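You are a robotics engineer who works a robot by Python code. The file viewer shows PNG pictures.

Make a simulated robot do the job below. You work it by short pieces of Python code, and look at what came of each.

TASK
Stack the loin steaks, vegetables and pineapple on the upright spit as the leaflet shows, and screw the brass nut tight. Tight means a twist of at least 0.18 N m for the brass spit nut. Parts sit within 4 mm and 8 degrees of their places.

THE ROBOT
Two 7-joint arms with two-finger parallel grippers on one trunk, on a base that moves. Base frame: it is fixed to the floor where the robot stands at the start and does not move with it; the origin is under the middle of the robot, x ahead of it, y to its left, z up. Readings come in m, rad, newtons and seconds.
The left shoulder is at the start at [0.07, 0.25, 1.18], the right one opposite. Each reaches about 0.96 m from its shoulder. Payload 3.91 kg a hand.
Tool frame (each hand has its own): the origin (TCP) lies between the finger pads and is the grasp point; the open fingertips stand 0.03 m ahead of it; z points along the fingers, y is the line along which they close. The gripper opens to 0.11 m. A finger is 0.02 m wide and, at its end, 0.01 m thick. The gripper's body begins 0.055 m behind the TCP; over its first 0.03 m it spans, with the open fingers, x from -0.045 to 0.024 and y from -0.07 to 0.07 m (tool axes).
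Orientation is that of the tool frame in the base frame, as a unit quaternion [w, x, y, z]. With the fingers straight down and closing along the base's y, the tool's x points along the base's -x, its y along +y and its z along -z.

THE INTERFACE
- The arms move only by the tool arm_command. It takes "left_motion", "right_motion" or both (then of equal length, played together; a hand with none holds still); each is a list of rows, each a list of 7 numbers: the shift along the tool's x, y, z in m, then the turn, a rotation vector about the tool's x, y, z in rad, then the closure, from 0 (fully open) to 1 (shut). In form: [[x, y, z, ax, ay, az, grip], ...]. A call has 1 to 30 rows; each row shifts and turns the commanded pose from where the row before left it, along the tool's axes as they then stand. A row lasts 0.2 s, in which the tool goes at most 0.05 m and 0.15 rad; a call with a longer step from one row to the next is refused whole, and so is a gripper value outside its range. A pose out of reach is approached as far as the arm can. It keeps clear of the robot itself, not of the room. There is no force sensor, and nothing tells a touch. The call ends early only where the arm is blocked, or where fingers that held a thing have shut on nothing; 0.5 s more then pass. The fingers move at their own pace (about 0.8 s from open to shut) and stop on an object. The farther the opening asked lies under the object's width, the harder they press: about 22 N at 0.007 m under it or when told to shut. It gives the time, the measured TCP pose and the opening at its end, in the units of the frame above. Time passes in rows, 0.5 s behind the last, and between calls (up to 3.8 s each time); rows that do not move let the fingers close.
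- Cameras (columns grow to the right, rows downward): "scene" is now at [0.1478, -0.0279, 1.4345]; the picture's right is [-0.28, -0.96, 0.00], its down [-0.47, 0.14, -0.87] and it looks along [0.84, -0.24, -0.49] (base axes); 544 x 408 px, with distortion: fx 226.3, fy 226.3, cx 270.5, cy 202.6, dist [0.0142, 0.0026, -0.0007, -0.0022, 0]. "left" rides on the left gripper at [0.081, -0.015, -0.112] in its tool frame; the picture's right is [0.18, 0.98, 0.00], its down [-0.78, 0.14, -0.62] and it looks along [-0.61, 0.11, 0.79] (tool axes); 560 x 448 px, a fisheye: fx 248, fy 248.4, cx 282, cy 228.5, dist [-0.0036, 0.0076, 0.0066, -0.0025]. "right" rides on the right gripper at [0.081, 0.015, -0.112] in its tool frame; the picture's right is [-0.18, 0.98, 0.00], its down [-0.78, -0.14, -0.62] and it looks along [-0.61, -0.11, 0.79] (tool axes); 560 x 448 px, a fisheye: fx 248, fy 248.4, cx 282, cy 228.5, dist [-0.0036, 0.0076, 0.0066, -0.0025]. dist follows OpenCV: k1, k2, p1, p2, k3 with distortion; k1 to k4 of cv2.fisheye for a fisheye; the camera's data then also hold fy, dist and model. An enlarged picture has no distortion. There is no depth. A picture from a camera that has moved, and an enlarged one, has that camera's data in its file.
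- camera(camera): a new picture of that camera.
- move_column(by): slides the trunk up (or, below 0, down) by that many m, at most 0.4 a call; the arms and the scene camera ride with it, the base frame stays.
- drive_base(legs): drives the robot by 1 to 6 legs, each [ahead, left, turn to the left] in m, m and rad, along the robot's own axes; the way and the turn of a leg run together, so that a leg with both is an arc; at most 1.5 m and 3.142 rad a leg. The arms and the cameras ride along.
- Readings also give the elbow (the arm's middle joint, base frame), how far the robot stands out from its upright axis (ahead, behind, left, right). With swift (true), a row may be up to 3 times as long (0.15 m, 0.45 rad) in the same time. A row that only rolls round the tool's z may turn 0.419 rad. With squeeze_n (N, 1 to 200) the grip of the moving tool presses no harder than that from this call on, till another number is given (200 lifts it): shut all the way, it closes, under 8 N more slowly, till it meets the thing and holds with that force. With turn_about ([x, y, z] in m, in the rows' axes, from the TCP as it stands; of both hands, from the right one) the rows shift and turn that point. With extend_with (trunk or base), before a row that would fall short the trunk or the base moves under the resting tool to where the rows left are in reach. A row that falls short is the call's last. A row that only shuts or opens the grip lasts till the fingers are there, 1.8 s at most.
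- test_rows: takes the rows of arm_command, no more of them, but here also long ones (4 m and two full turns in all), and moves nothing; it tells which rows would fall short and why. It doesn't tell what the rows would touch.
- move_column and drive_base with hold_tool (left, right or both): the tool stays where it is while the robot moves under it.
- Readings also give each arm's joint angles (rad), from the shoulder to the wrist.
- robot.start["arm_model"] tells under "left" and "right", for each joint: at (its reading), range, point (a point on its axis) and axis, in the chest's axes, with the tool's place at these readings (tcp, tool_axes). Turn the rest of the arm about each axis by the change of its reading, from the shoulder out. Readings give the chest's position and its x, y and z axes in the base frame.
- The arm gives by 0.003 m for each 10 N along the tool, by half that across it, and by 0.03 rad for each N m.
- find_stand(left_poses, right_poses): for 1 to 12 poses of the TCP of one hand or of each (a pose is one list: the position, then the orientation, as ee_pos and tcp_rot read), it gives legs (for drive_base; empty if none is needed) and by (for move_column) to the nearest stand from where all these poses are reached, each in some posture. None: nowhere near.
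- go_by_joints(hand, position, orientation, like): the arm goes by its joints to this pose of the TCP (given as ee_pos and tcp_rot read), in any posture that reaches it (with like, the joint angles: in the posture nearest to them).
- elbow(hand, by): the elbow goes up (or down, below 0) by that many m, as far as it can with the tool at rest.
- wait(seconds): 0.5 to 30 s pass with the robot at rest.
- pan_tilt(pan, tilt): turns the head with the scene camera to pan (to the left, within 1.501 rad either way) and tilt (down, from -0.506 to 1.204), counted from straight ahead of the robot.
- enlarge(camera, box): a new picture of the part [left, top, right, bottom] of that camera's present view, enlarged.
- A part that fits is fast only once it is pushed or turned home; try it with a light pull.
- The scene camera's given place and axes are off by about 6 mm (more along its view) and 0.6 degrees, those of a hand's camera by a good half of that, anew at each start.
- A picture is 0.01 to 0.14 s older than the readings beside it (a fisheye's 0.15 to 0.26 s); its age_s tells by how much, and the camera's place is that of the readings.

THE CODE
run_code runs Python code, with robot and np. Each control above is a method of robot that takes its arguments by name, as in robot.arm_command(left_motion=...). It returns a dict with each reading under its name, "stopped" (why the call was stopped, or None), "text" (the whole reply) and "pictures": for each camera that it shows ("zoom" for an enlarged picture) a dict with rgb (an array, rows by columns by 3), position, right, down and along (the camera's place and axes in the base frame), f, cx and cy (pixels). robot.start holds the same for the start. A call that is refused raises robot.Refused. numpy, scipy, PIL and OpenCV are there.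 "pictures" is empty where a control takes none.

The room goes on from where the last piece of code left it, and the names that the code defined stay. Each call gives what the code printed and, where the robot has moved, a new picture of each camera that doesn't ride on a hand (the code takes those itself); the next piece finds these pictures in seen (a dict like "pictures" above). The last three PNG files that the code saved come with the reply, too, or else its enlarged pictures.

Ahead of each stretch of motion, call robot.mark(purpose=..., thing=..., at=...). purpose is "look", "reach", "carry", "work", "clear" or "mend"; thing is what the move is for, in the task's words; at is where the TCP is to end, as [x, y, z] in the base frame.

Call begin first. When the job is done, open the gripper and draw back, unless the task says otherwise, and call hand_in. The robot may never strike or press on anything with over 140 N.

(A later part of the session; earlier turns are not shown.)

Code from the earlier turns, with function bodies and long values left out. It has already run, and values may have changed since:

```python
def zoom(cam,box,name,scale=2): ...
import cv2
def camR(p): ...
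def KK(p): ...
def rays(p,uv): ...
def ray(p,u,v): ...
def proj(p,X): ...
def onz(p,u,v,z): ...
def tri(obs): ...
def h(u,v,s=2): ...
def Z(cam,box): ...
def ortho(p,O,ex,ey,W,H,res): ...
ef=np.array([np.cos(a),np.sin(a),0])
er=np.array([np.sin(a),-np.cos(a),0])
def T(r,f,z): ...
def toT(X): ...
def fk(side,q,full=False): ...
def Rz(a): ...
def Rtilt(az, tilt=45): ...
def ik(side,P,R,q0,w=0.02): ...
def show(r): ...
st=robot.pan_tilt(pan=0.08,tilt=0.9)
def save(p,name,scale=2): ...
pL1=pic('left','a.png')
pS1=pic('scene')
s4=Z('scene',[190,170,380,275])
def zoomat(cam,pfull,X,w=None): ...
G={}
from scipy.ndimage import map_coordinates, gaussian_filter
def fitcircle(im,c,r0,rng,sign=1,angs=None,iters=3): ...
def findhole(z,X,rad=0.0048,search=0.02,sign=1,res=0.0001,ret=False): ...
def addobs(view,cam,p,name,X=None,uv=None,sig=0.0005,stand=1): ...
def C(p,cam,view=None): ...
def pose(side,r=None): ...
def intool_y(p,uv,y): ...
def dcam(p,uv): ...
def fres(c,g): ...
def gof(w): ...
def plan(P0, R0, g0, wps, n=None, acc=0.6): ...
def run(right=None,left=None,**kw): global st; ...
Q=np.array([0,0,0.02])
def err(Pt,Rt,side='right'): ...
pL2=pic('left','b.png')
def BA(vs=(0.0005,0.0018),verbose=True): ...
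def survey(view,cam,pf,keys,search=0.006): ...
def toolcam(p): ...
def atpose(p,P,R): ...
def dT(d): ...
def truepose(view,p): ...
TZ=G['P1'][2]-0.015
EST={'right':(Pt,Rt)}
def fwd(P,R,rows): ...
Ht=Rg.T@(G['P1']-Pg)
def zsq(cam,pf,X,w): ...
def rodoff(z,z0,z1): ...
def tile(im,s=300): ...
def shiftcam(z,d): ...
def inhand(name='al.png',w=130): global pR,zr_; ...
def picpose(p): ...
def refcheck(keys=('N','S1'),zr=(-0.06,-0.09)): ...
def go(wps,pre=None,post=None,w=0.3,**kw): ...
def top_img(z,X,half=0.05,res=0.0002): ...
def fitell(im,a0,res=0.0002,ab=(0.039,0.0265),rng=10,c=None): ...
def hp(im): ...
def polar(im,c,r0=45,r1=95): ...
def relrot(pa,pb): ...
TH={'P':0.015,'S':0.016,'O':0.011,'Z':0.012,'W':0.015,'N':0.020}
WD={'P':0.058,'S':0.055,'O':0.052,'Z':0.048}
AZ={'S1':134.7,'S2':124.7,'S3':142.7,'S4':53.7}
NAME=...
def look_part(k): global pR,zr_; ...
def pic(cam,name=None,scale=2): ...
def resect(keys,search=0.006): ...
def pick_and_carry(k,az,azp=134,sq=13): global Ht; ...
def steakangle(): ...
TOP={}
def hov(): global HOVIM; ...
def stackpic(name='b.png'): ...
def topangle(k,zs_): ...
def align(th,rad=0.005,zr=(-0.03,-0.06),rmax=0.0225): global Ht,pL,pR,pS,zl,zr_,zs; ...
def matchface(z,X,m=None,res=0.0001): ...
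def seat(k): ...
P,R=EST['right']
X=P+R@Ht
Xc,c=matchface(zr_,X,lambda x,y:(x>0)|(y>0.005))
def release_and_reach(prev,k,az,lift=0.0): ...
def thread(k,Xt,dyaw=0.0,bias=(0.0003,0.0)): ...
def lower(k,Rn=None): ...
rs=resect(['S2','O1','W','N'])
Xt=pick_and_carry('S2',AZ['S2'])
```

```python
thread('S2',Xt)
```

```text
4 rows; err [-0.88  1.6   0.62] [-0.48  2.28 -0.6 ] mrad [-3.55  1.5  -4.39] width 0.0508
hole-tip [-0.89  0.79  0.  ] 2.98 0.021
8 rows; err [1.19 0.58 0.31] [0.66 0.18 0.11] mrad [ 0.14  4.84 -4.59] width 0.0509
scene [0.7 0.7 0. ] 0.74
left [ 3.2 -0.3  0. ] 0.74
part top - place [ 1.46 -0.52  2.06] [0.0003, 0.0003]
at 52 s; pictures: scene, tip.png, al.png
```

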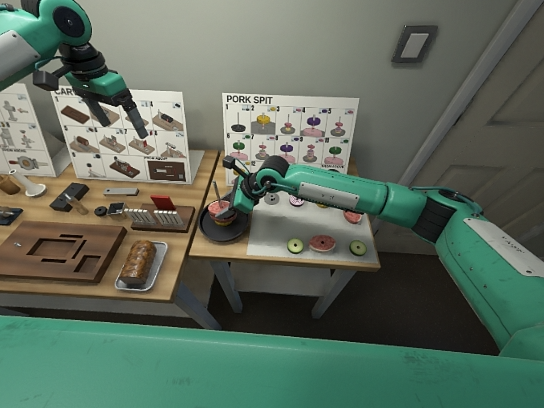

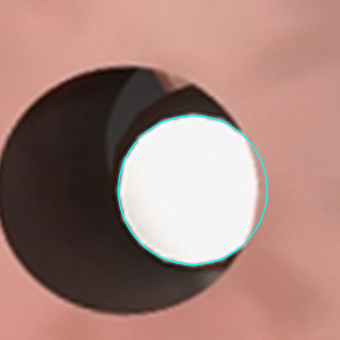

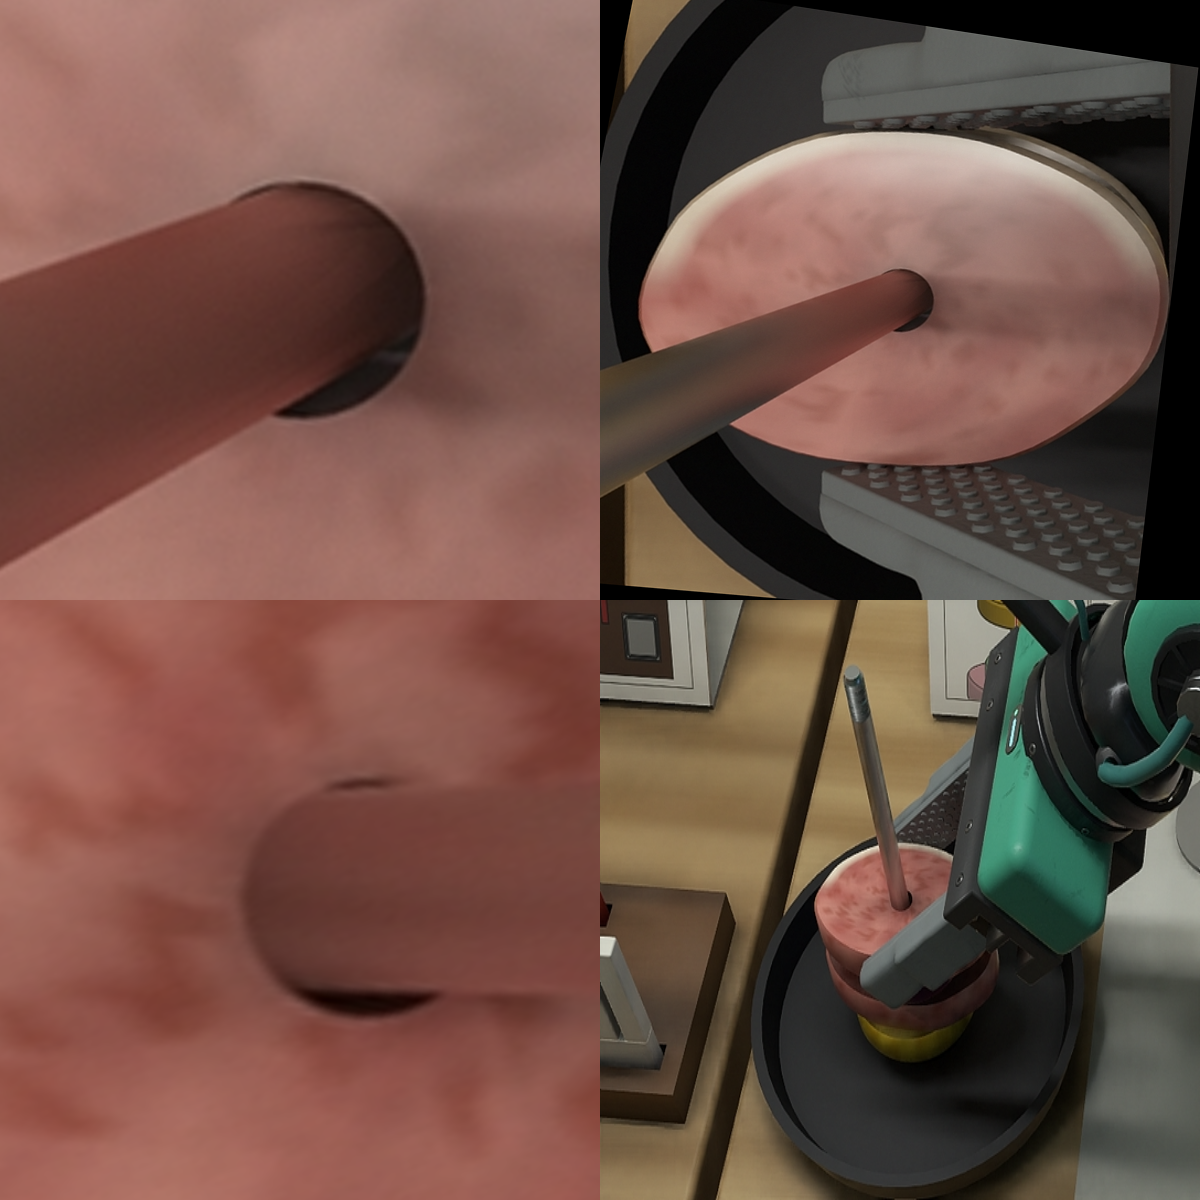

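```python
Xh=release_and_reach('S2','Z1',134,lift=-0.001)
rs=resect(['Z1','O1','W','N'])
topangle('S2',stackpic())
```

```text
1 rows; err [ 1.1   0.54 -0.11] [ 2.93  1.04 -2.03] mrad [ 0.5  -7.27 -6.45] width 0.0659
9 rows; err [0.98 0.53 2.73] [1.13 0.85 0.58] mrad [2.03 5.62 5.71] width 0.0595
Z1 seen-map [-1.67 -0.18  0.  ] r 4.923 e 0.001 depth err mm 1.8
resect ['Z1', 'O1', 'W', 'N'] [1.86 0.26 1.12] [0.91 0.63 1.42] 3.2
top steak angle -0.3 0.76 1.2000000000000002 0.6000000000000001
top steak angle -0.3 0.85 1.2000000000000002 -0.6000000000000001
at 55 s; pictures: scene, a.png, b.png
```

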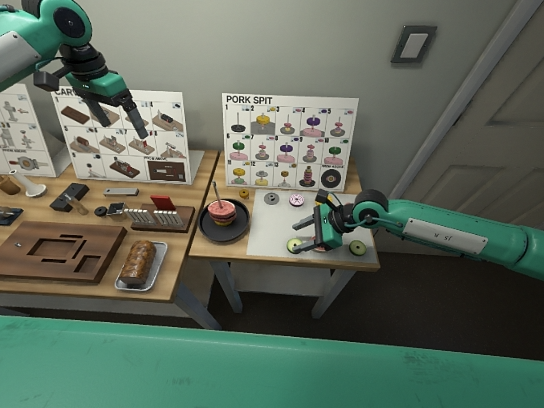

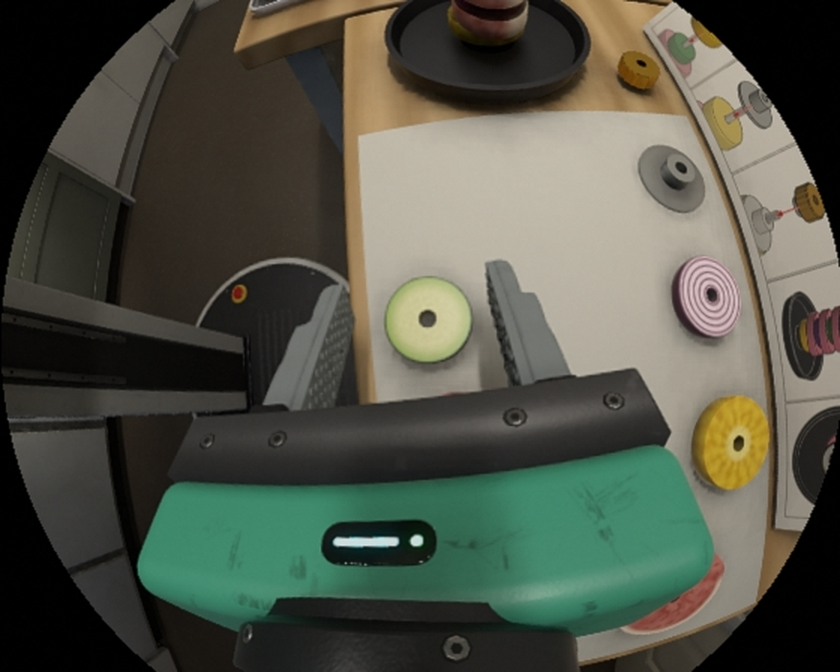

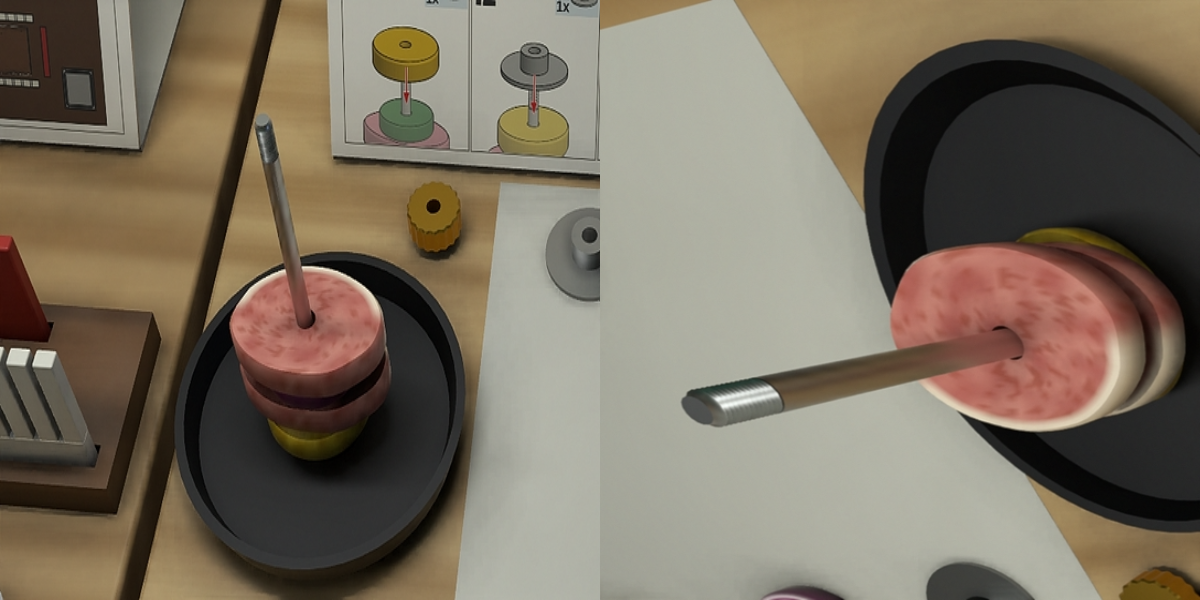

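```python
EST['right']=rs
Xt=pick_and_carry('Z1',134)
```

```text
5 rows; err [-1.98 -0.23  0.63] [-1.02  0.27 -0.41] mrad [ 2.5  -3.56 -2.03] width 0.0455
Ht [-0.0032  0.      0.0229]
11 rows; err [-0.14  0.9  -1.54] [-1.51  0.07 -2.31] mrad [ 0.18 -5.65 -2.47] width 0.045
right cam hole-exp [-0.22 -0.26  0.  ] [4.99 4.73]
scene rod 0.3 match [ 1.2 -1.5  0. ] 0.84 holefit [-2.11 -1.11  0.  ] 4.23 0.24
left rod 0.6 match [-0.1 -0.7  0. ] 0.43 holefit [ 0.16 -0.35  0.  ] 4.8 0.095
hole-tip [ 0.27 -0.45 20.61] [0.0002, 0.0002] expected [-0.43 -0.11 21.4 ]
at 60 s; pictures: scene, al.png
```

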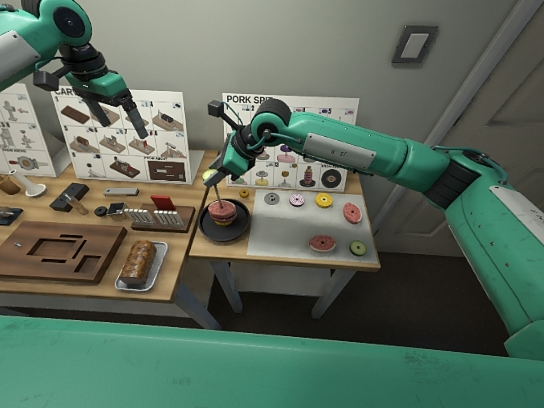

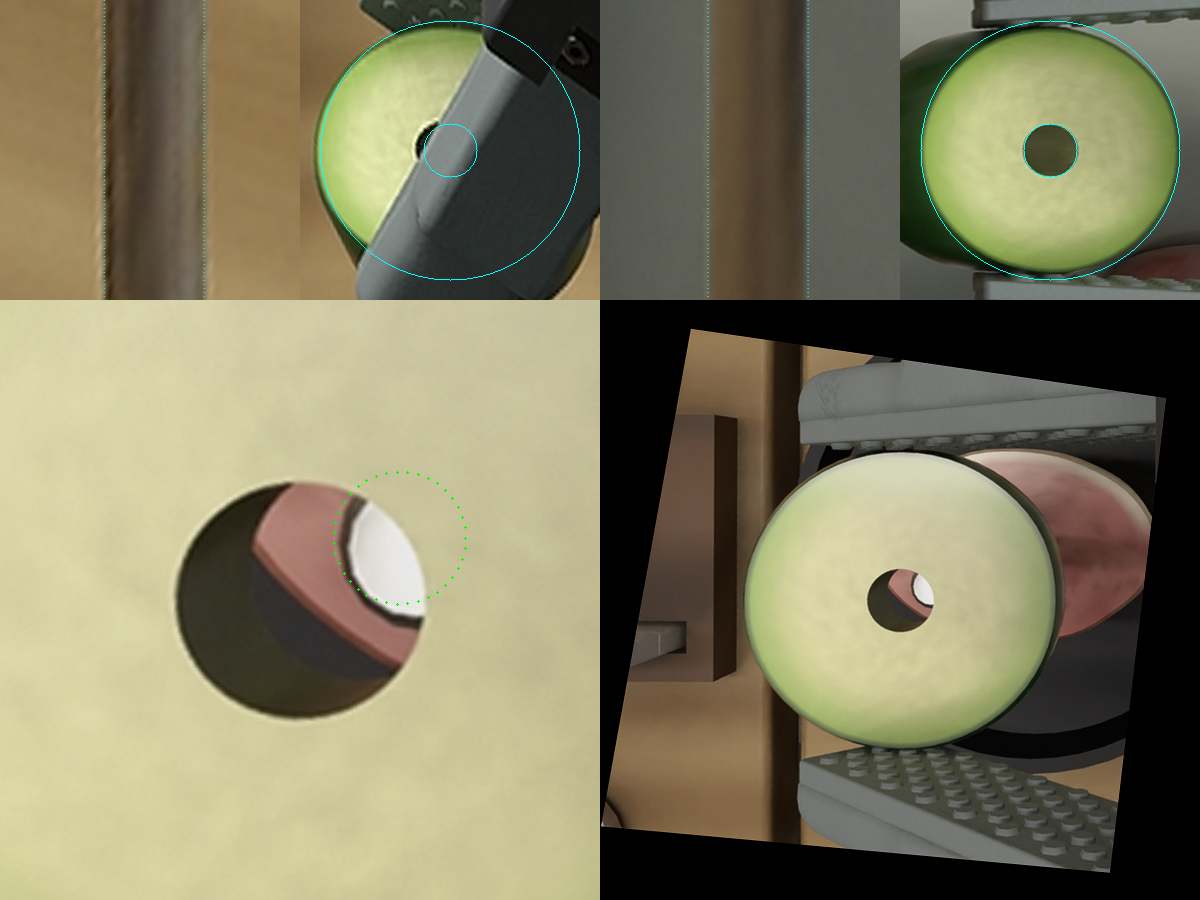

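```python
thread('Z1',Xt,bias=(-0.0004,0.0004))
```

```text
4 rows; err [-2.   -0.37 -0.67] [-2.01  1.11 -1.31] mrad [-1.23 -2.13 -0.02] width 0.045
hole-tip [-1.63 -0.8   0.  ] 2.99 0.02
at 61 s; pictures: scene, tip.png, al.png
```

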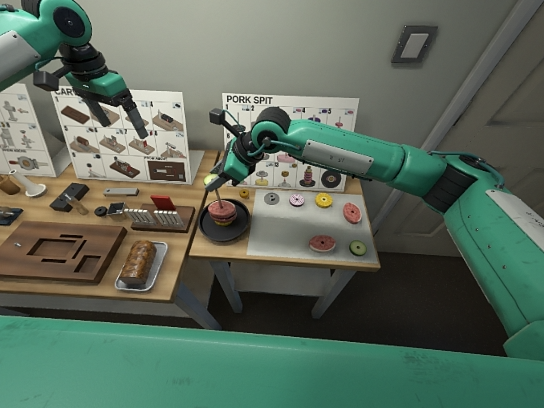

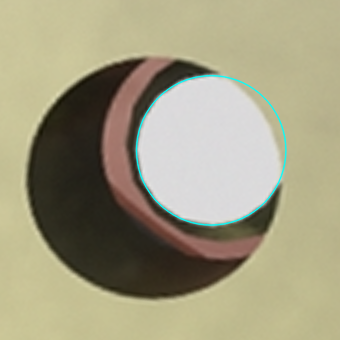

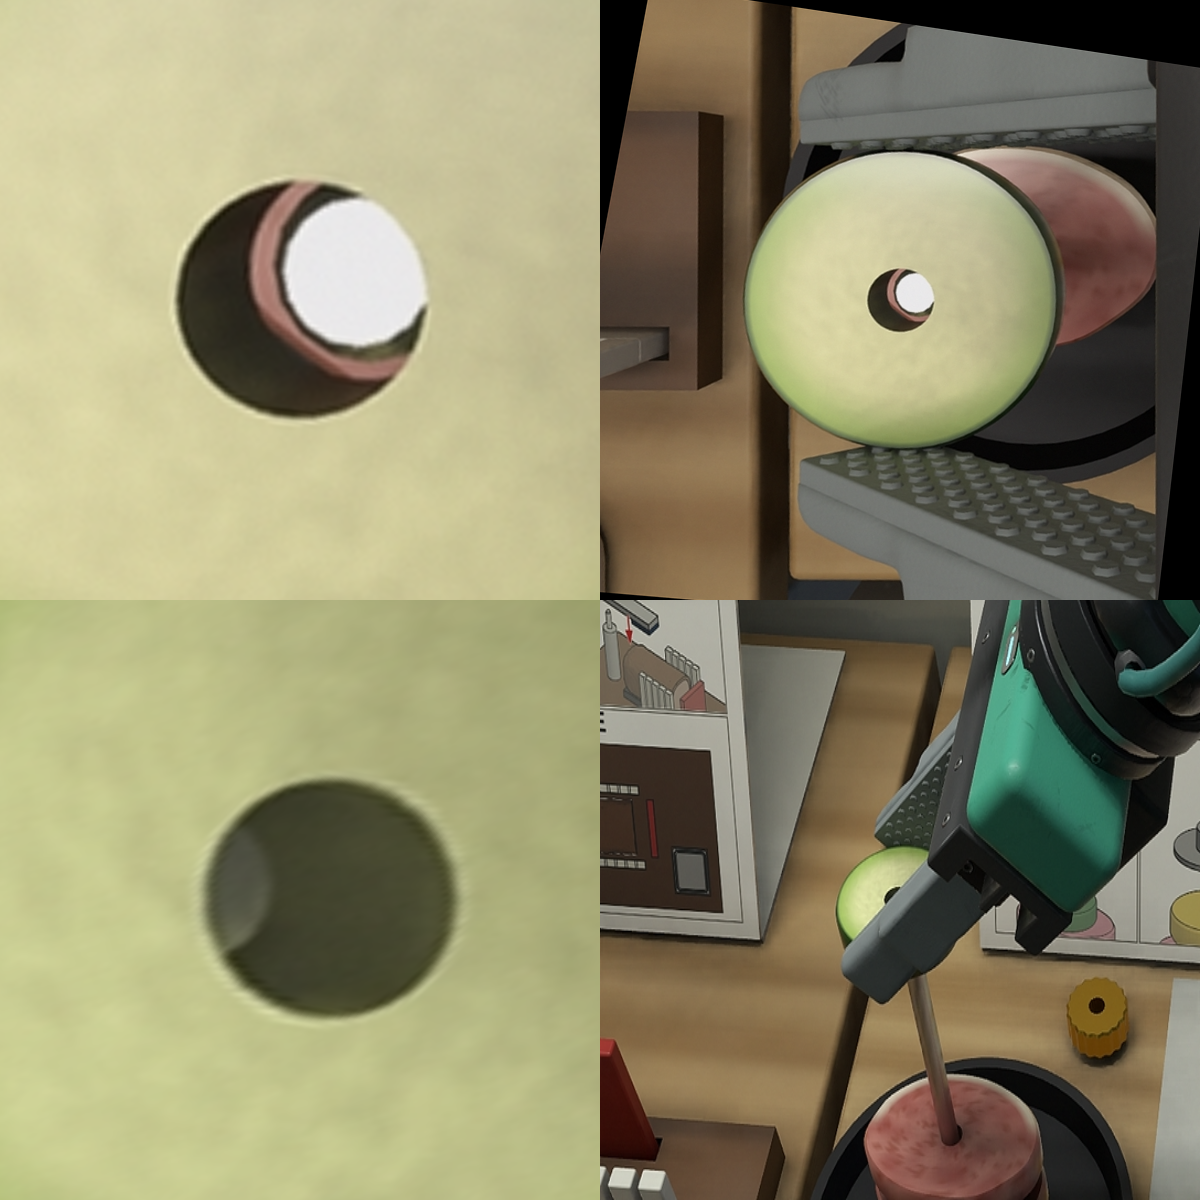

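```python
P,R=EST['right']; EST['right']=(G['tip']-0.0006*er-0.0006*ef+[0,0,0.0052]-R@Ht,R)
lower('Z1')
```

```text
8 rows; err [-0.74  0.08  0.03] [-1.2   0.95 -0.85] mrad [ 2.33  2.79 -0.27] width 0.045
scene [-1.   0.5  0. ] 0.82
left [-0.6  0.4  0. ] 0.67
part top - place [-0.88  0.35  0.3 ] [0.0001, 0.0001]
at 63 s; pictures: scene, al.png
```

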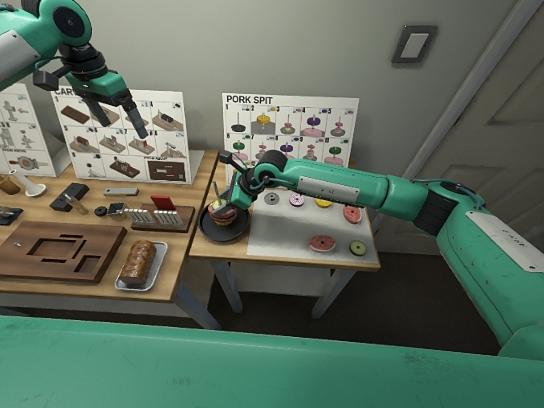

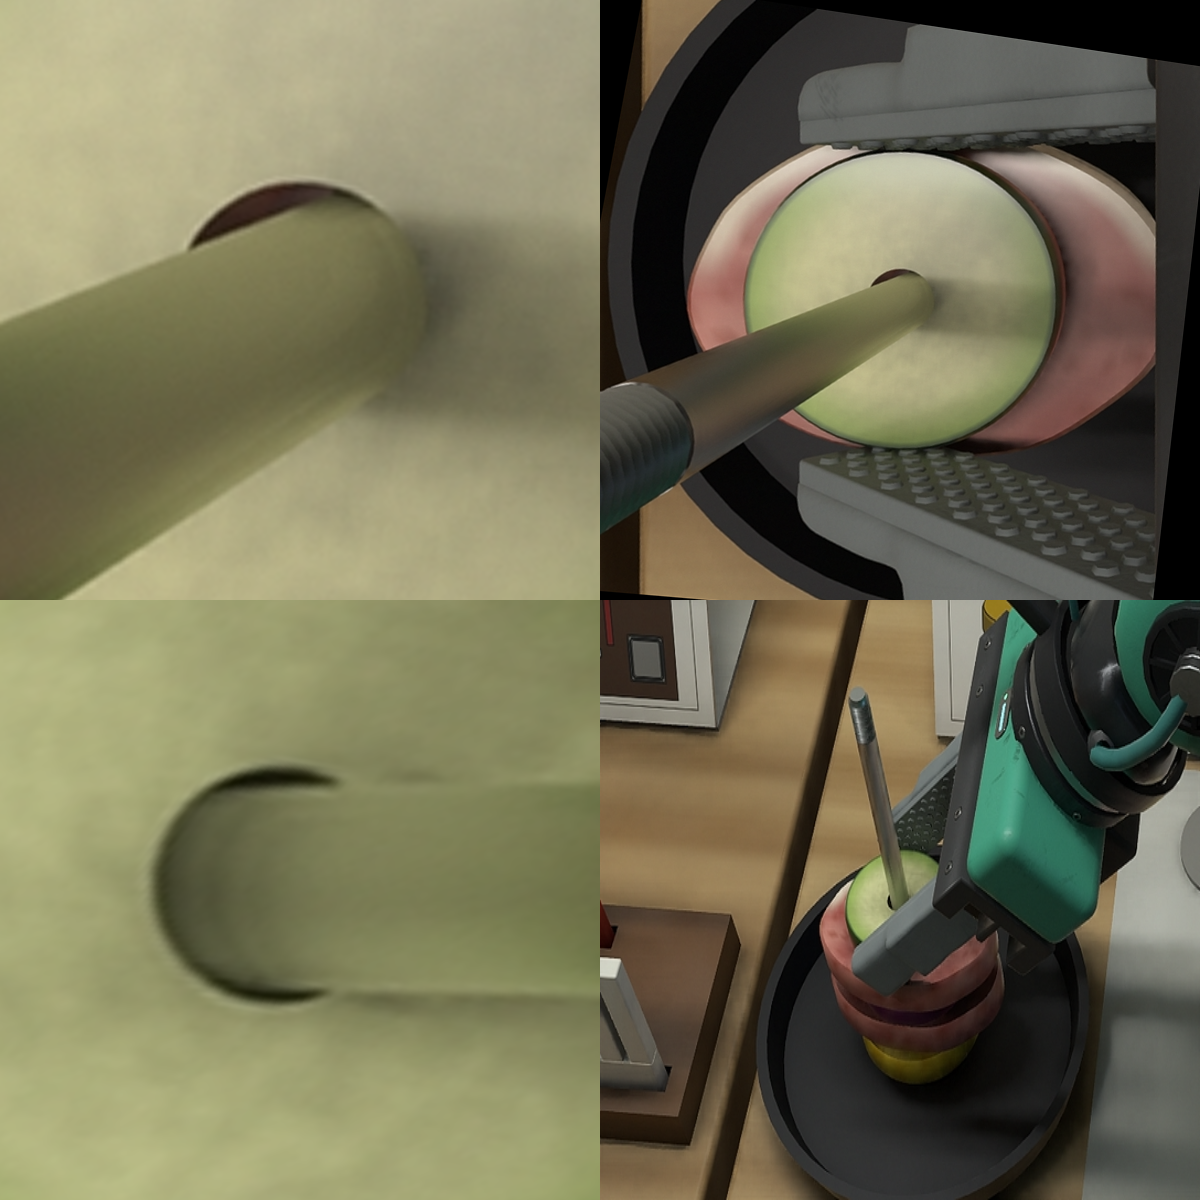

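```python
Xh=release_and_reach('Z1','S3',AZ['S3'],lift=0.0)
rs=resect(['S3','O1','W','P2'])
_=stackpic()
```

```text
1 rows; err [-0.81  1.44 -1.63] [-1.66  1.42 -3.82] mrad [ 1.03  1.66 -0.81] width 0.0656
10 rows; err [ 0.7  -1.85  0.53] [ 0.89 -0.52 -0.18] mrad [-1.96  0.58 -4.76] width 0.0656
S3 seen-map [-1.45  0.05  0.  ] r 5.003 e 0.001 depth err mm -1.2
angle -170.8 0.98
resect ['S3', 'O1', 'W', 'P2'] [ 1.19 -0.3  -1.5 ] [-0.83 -0.35 -2.65] 3.3
at 66 s; pictures: scene, a.png, b.png
```

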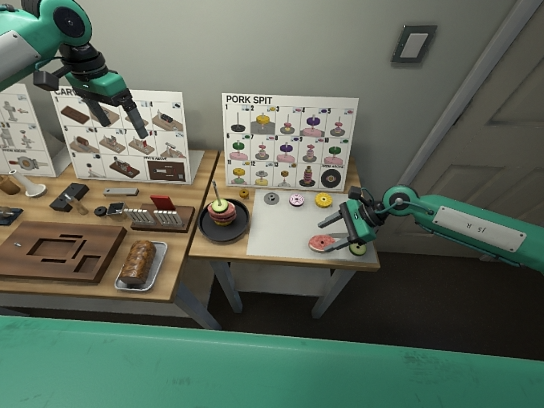

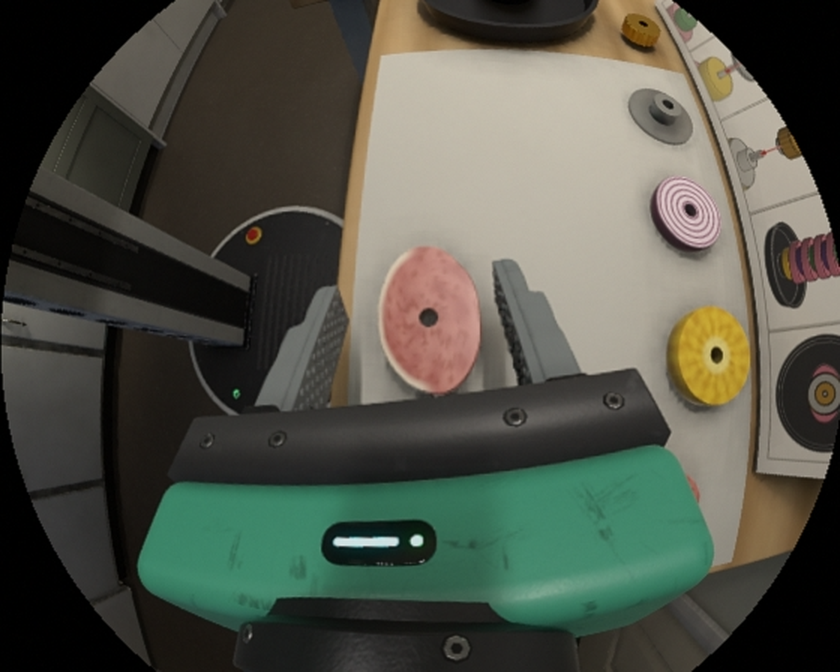

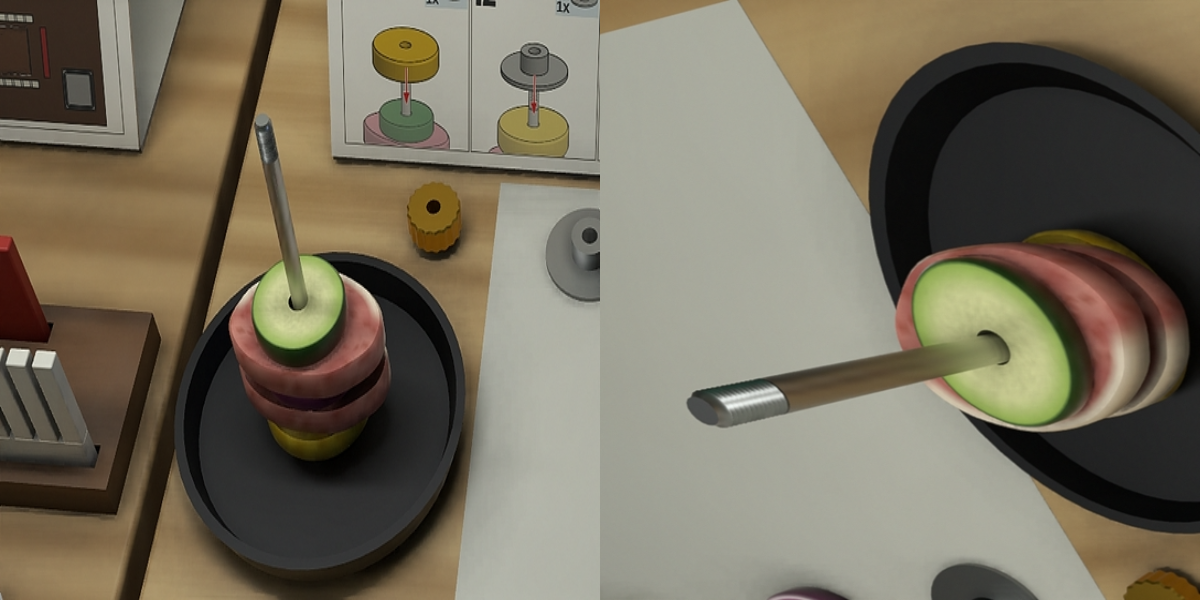

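```python
_pic=pic
def pic(cam,name=None,scale=2):
    p=_pic(cam,name,scale)
    if cam=='left' and LEFTFIX:
        p['fix']=None
    return p
LEFTFIX=True; LREF=C(pL2,'left','left2'); _zsq=zsq
def zsq(cam,pf,X,w):
    if cam!='left' or not LEFTFIX: return _zsq(cam,pf,X,w)
    def fx(z):
        for k in ('position','right','down','along'): z[k]=LREF[k]
        return z
    if pf.get('fix') is None:
        z=fx(_zsq(cam,pf,G['N'],66)); Xh,r,e=findhole(z,G['N'],rad=0.0044,search=0.004)
        global LASTFIX
        if e<1.2e-4 and abs(r-0.00435)<2e-4: LASTFIX=G['N']-Xh
        pf['fix']=LASTFIX
    return shiftcam(fx(_zsq(cam,pf,X,w)),pf['fix'])
pL=pic('left'); z=zsq('left',pL,G['tip'],66); print(dT(pL['fix']),rodoff(z,-.02,-.04)[0])
EST['right']=rs
Xt=pick_and_carry('S3',AZ['S3']); steakangle(); print(dT(LASTFIX))
```

```text
[1.23 0.02 0.  ] 0.00010000000000000113
4 rows; err [-0.63  1.1   1.53] [-0.55 -0.23  0.28] mrad [-1.68  2.53  1.2 ] width 0.0514
Ht [-0.0004  0.      0.0203]
12 rows; err [-2.86 -1.49 -0.91] [-3.35 -1.05 -1.42] mrad [ 3.24 -1.97  1.74] width 0.0508
right cam hole-exp [-0.7   0.05  0.  ] [4.98 4.73]
scene rod 0.5 match [-2.2 -2.8  0. ] 0.93 holefit [-2.34 -2.7   0.  ] 4.77 0.057
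left rod -0.13 match [-3.7 -2.1  0. ] 0.87 holefit [-3.73 -2.24  0.  ] 4.77 0.078
hole-tip [-4.06 -2.57 24.82] [0.0001, 0.0001] expected [-1.62 -0.33 25.64]
steak angle -180.3 0.88 left cam -180.3 0.86
[0.01 0.03 0.  ]
at 71 s; pictures: scene, al.png
```

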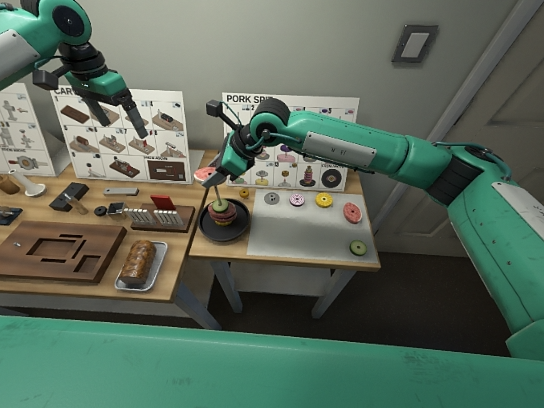

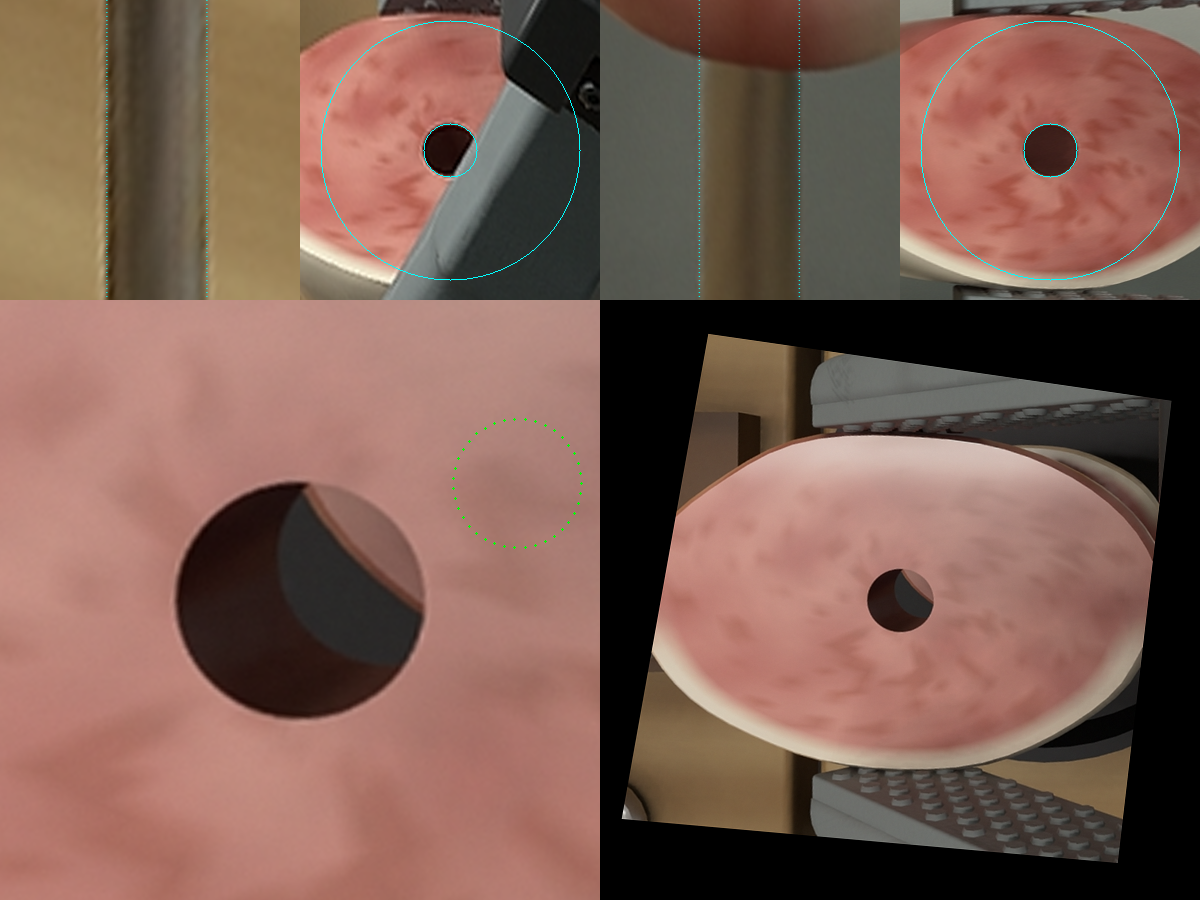

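```python
def closer(k,Xt,dyaw=0.0):
    P,R=EST['right']; EST['right']=(Xt-R@Ht,R); Rn=Rz(np.radians(dyaw))@R
    go([dict(P=G['tip']+[0,0,TH[k[0]]+0.005]-Rn@Ht,R=Rn,v=0.03)],w=0)
    return align(TH[k[0]],zr=(-0.04,-0.065))
Xt=closer('S3',Xt)
```

```text
2 rows; err [0.29 1.39 0.68] [0.74 1.08 0.24] mrad [ 1.74 -2.53  0.65] width 0.0508
right cam hole-exp [-0.01  0.01  0.  ] [4.99 4.74]
scene rod 0.0 match [0.5 1.8 0. ] 0.93 holefit [0.32 1.84 0.  ] 4.78 0.057
left rod -0.2 match [1.5 0.5 0. ] 0.9 holefit [1.33 0.45 0.  ] 4.81 0.075
hole-tip [ 1.07  0.46 21.75] [0.0003, 0.0003] expected [-0.01  0.01 21.  ]
at 72 s; pictures: scene, al.png
```

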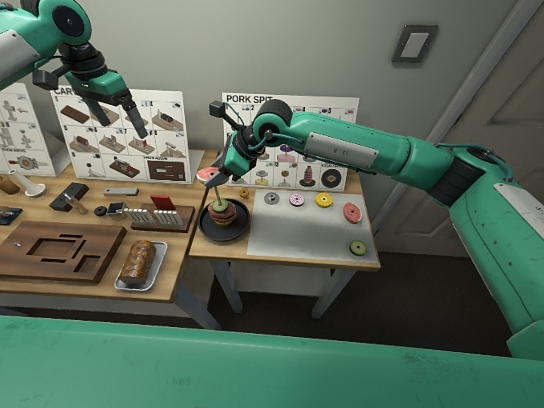

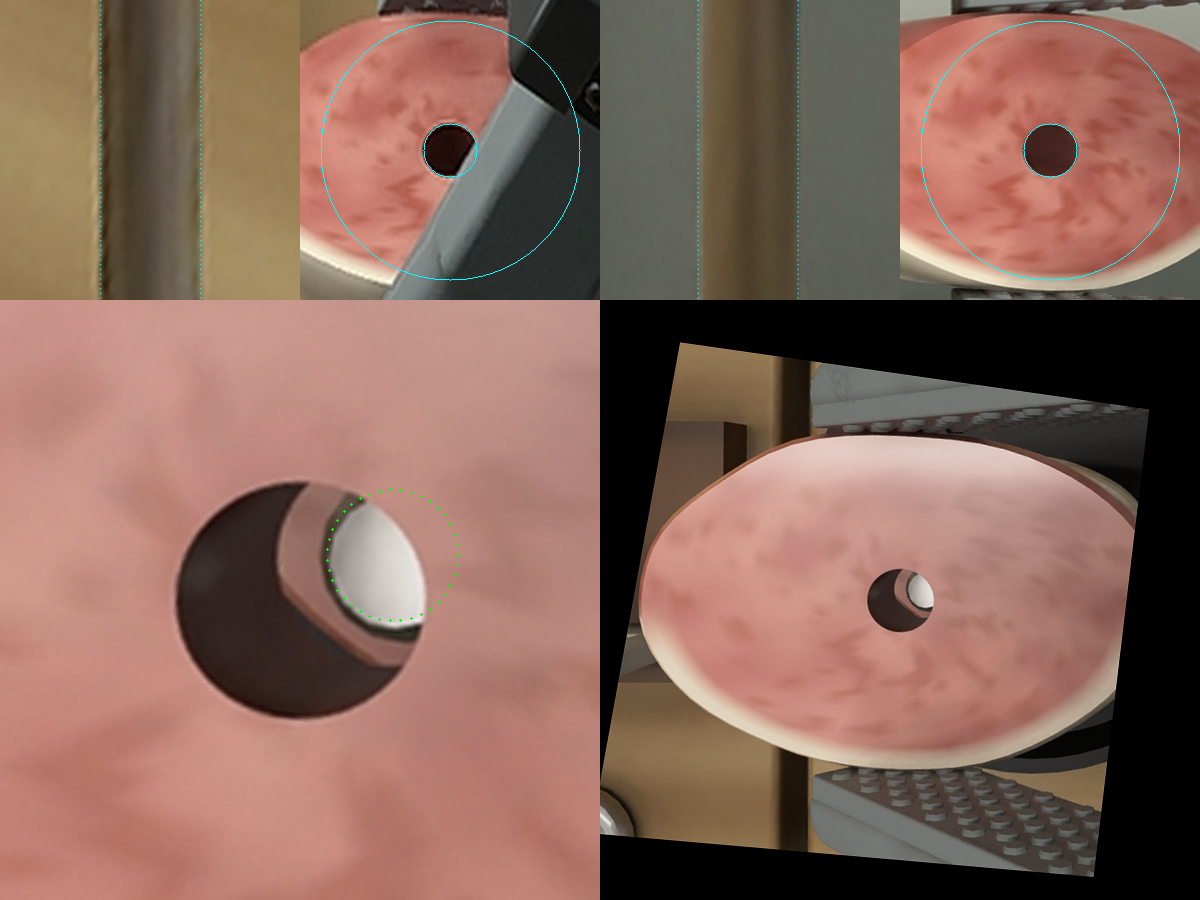

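```python
def thread(k,Xt,dyaw=0.0,bias=(0.0,0.0)):
    P,R=EST['right']; Xt=Xt+bias[0]*er+bias[1]*ef
    P=Xt-R@Ht; EST['right']=(P,R)
    Rn=Rz(np.radians(dyaw))@R
    def at(z): return np.r_[G['tip'][:2],z]-Rn@Ht
    zt=G['tip'][2]+TH[k[0]]; zb=TZ+TOP[k]+0.0005
    robot.mark(purpose='carry',thing=NAME[k],at=at(zb).tolist())
    z1=zt-0.010
    ok=go([dict(P=at((zt+Xt[2])/2),R=Rn,v=0.025,b=0.001),dict(P=at(z1),v=0.03)],w=0.0)
    P,R=EST['right']; X=P+R@Ht; z=atpose(zsq('right',pic('right'),X,90),P,R)
    Xq,r,e,im=findhole(z,G['tip'],rad=0.003,search=0.002,sign=-1,ret=True,res=0.00004); save(im,'tip.png',1)
    off=X-Xq; off[2]=0
    zl_=zsq('left',pic('left'),X,66); Xl,rl,el=findhole(zl_,X,rad=0.005,search=0.004)
    dl=Xl-zl_['position']; sl=(dl@er)/-dl[2]; dr=z['position']-X; sr=dr/dr[2]
    dz=((Xl-G['tip'])@er-off@er)/(sl+sr@er); off2=off+np.r_[sr[:2]*dz,0]
    print('hole-tip',dT(off),round(r*1e3,2),round(e*1e3,3),'dz',round(dz*1e3,2),'->',dT(off2),'left f',round((Xl-G['tip'])@ef*1e3,2))
    if ok and abs(r-0.003)<0.00015 and e<6e-5 and np.linalg.norm(off2)<0.0018 and abs(dz)<0.003:
        EST['right']=(np.r_[G['tip'][:2],X[2]+0.7*dz]+0.7*off2-R@Ht,R); lower(k,Rn)
    else: inhand()
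thread('S3',Xt,bias=(-0.0004,-0.0001))
```

```text
3 rows; err [-1.13  0.95  0.18] [-0.56  0.81 -0.22] mrad [ 1.76 -1.53  1.86] width 0.0508
hole-tip [-0.25  0.68  0.  ] 3.04 0.019 dz 0.65 -> [-0.1   0.75  0.  ] left f 0.98
7 rows; err [0.15 0.97 1.48] [ 0.89  2.08 -0.76] mrad [0.06 1.63 2.31] width 0.0512
scene [-0.2  2.8  0. ] 0.75
left [5.  0.3 0. ] 0.71
part top - place [ 1.33 -0.02  4.16] [0.0004, 0.0004]
at 74 s; pictures: scene, tip.png, al.png
```

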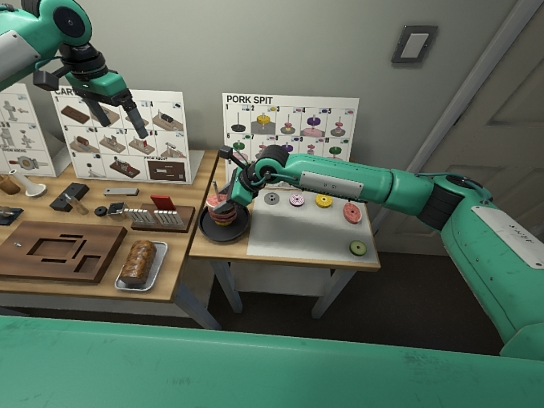

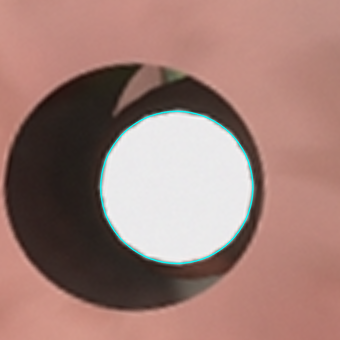

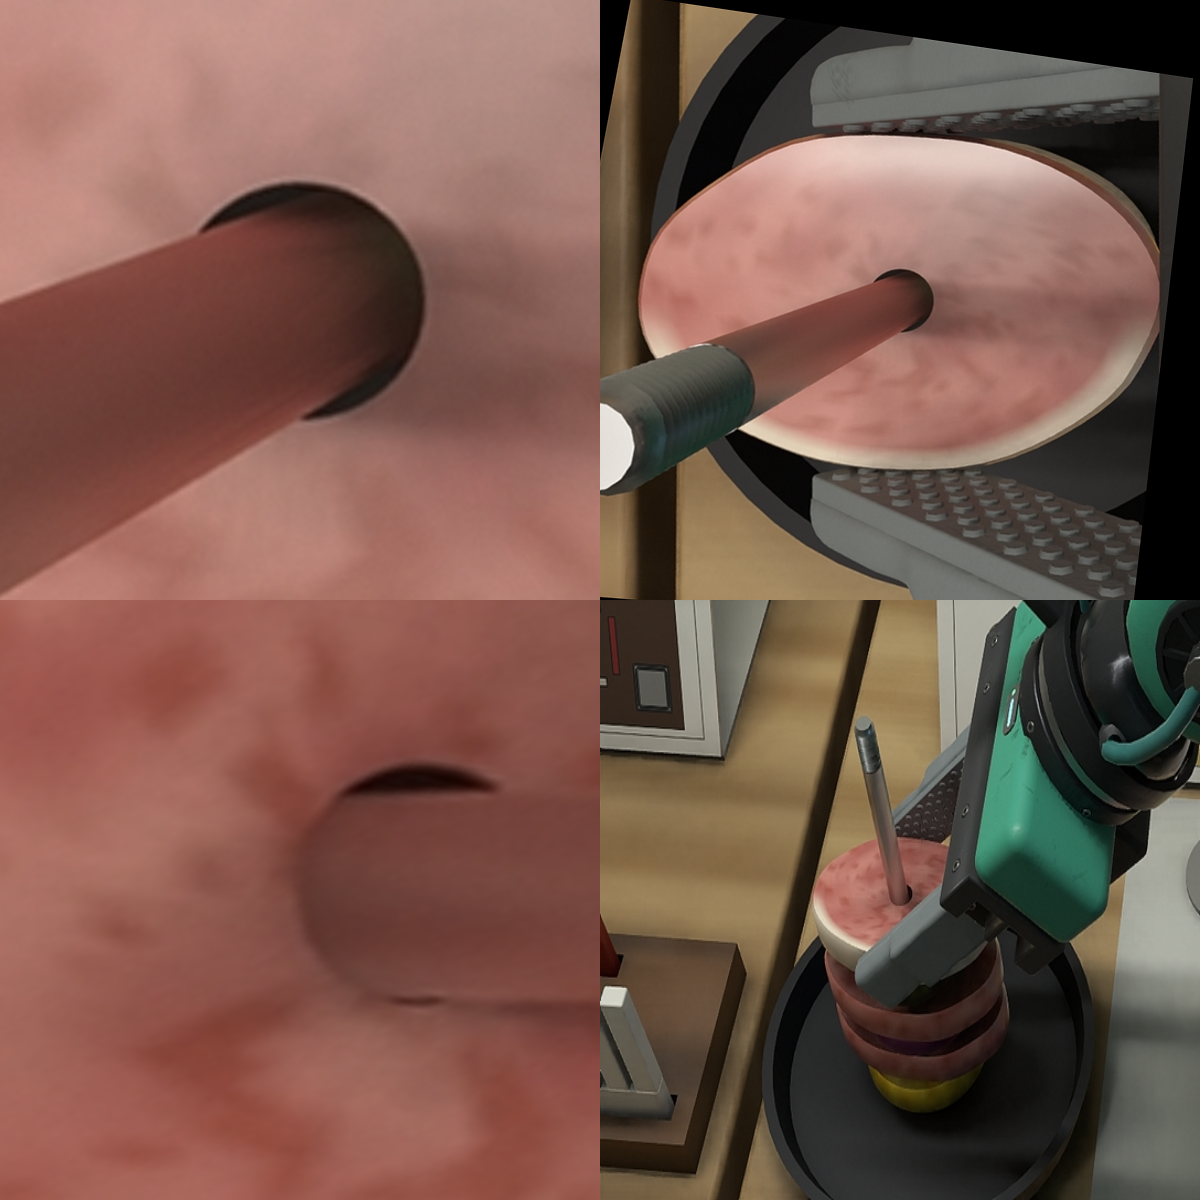

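```python
seat('S3'); print(dT(LASTFIX))
pL=pic('left'); pS=pic('scene'); pR=pic('right')
z=zsq('left',pL,G['tip'],66); a=top_img(z,G['tip'],0.008,0.00004)
z=zsq('scene',pS,G['tip'],66); b=top_img(z,G['tip'],0.008,0.00004)
P,R=EST['right']; z=atpose(zsq('right',pR,G['tip'],90),P,R); Xq,r,e=findhole(z,G['tip'],rad=0.003,search=0.003,sign=-1,res=0.00002); print(dT(Xq-G['tip']),r,e,z['position'][2]-G['tip'][2])
c=top_img(z,G['tip'],0.008,0.00004)
save(np.hstack([a,b,c]),'a.png',1); print(st['clock'],pR['age_s'])
```

```text
scene [-0.2  2.8  0. ] 0.75
left [5.  0.3 0. ] 0.71
part top - place [ 1.33 -0.02  4.16] [0.0004, 0.0004]
[ 0.63 -0.04  0.  ]
[0.69 0.48 0.  ] 0.002912939721038477 1.4543258998805016e-05 0.06360070755173086
74.5 0.165
at 74 s; pictures: a.png
```

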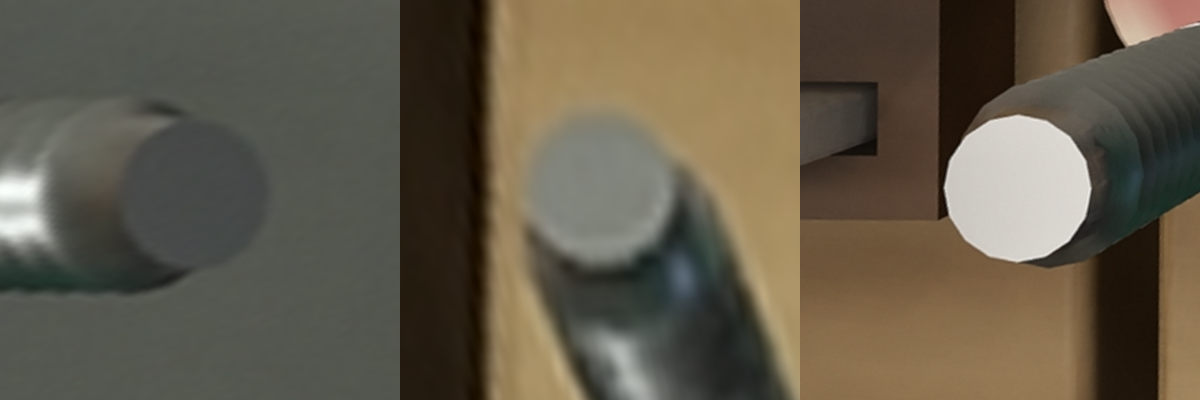

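```python
# clearance of the gripper from the leaflet for the back row
pS=pic('scene'); 
LB=onz(C(s4,'scene','scene1'),*h(203,200),TZ); LB2=onz(C(s4,'scene','scene1'),*h(877,233),TZ)
LT,e=tri([(C(pS1,'scene','scene1'),358,98),(C(pL1,'left','left1'),*h(54,519))]); print(toT(LB),toT(LB2),toT(LT),e)
nL=np.cross(LB2-LB,LT-LB); nL/=np.linalg.norm(nL); nL*=np.sign(-nL@ef)
def clear(P,R,w):
    pts=[[x,y,z] for x in(-.045,.024) for y in(-.07,.07) for z in(-.055,-.1)]+[[x,s*(w/2+.01),.03] for x in(-.01,.01) for s in(-1,1)]+[[x,s*(w/2+.018),0.005] for x in(-.01,.01) for s in(-1,1)]+[[.11,y,-.11] for y in(-.005,.04)]
    return round(min((P+R@np.array(p)-LB)@nL for p in pts)*1e3,1)
for k in ('O1','P2'):
    print(k,[(az,clear(np.r_[G[k][:2],TZ+.0165]-Rtilt(az)@Q,Rtilt(az),WD[k[0]]+.011)) for az in (134,120,110,100,90,80,70)])
print('S4',clear(np.r_[G['S4'][:2],TZ+.0165]-Rtilt(53.7)@Q,Rtilt(53.7),.066))
```

```text
[-0.0239  0.1549  0.8565] [0.4004 0.1551 0.8565] [0.3965 0.2994 1.1217] [0.0008, 0.0008]
O1 [(134, np.float64(4.9)), (120, np.float64(14.0)), (110, np.float64(16.1)), (100, np.float64(19.0)), (90, np.float64(21.3)), (80, np.float64(24.7)), (70, np.float64(29.0))]
P2 [(134, np.float64(2.2)), (120, np.float64(8.9)), (110, np.float64(11.1)), (100, np.float64(14.2)), (90, np.float64(16.8)), (80, np.float64(20.5)), (70, np.float64(25.3))]
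S4 76.4
at 74 s; pictures: none, as the robot has not moved
```

```python
def release_and_reach(prev,k,az,down=0.0):
    P,R=EST['right']; Rn=Rtilt(az)
    gopen=gof(max(WD[prev[0]],WD[k[0]])+0.011); gn=gof(WD[k[0]]+0.011)
    Pg=np.r_[G[k][:2],TZ+0.0165]-Rn@Q; Ph=Pg+[0,0,0.04]
    back=P+0.055*er+[0,0,0.025]
    robot.mark(purpose='clear',thing=NAME[prev],at=back.tolist())
    go([],pre=([[*(R.T@[0,0,-down]).tolist(),0,0,0,1.0]] if down else [])+[[0,0,0,0,0,0,gopen]])
    robot.mark(purpose='reach',thing=NAME[k],at=Pg.tolist())
    go([dict(P=back,R=R,v=0.14,b=0.025),dict(P=Ph+[0,0,0.03],R=Rn,g=gn,b=0.025),dict(P=Ph,v=0.12)])
    return look_part(k)
Xh=release_and_reach('S3','O1',110,down=0.002)
rs=resect(['O1','W','N'])
topangle('S3',stackpic()); seat('S3')
```

```text
2 rows; err [-0.18  0.67  0.24] [ 1.14  1.4  -0.93] mrad [-0.6  -0.07  0.48] width 0.0659
9 rows; err [0.68 1.15 0.43] [ 1.92  1.02 -0.66] mrad [-4.86  1.28  2.67] width 0.0631
O1 seen-map [-0.84  0.5   0.  ] r 4.93 e 0.001 depth err mm 1.6
resect ['O1', 'W', 'N'] [ 0.92 -0.56  0.24] [0.04 0.7  2.35] 1.9
top steak angle -179.8 0.79 0.6000000000000001 1.2000000000000002
top steak angle -180.3 0.83 1.2000000000000002 0.6000000000000001
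scene [0.5 1.1 0. ] 0.62
left [1.1 0.4 0. ] 0.67
part top - place [0.68 0.48 0.65] [0.0001, 0.0001]
at 77 s; pictures: scene, a.png, b.png
```

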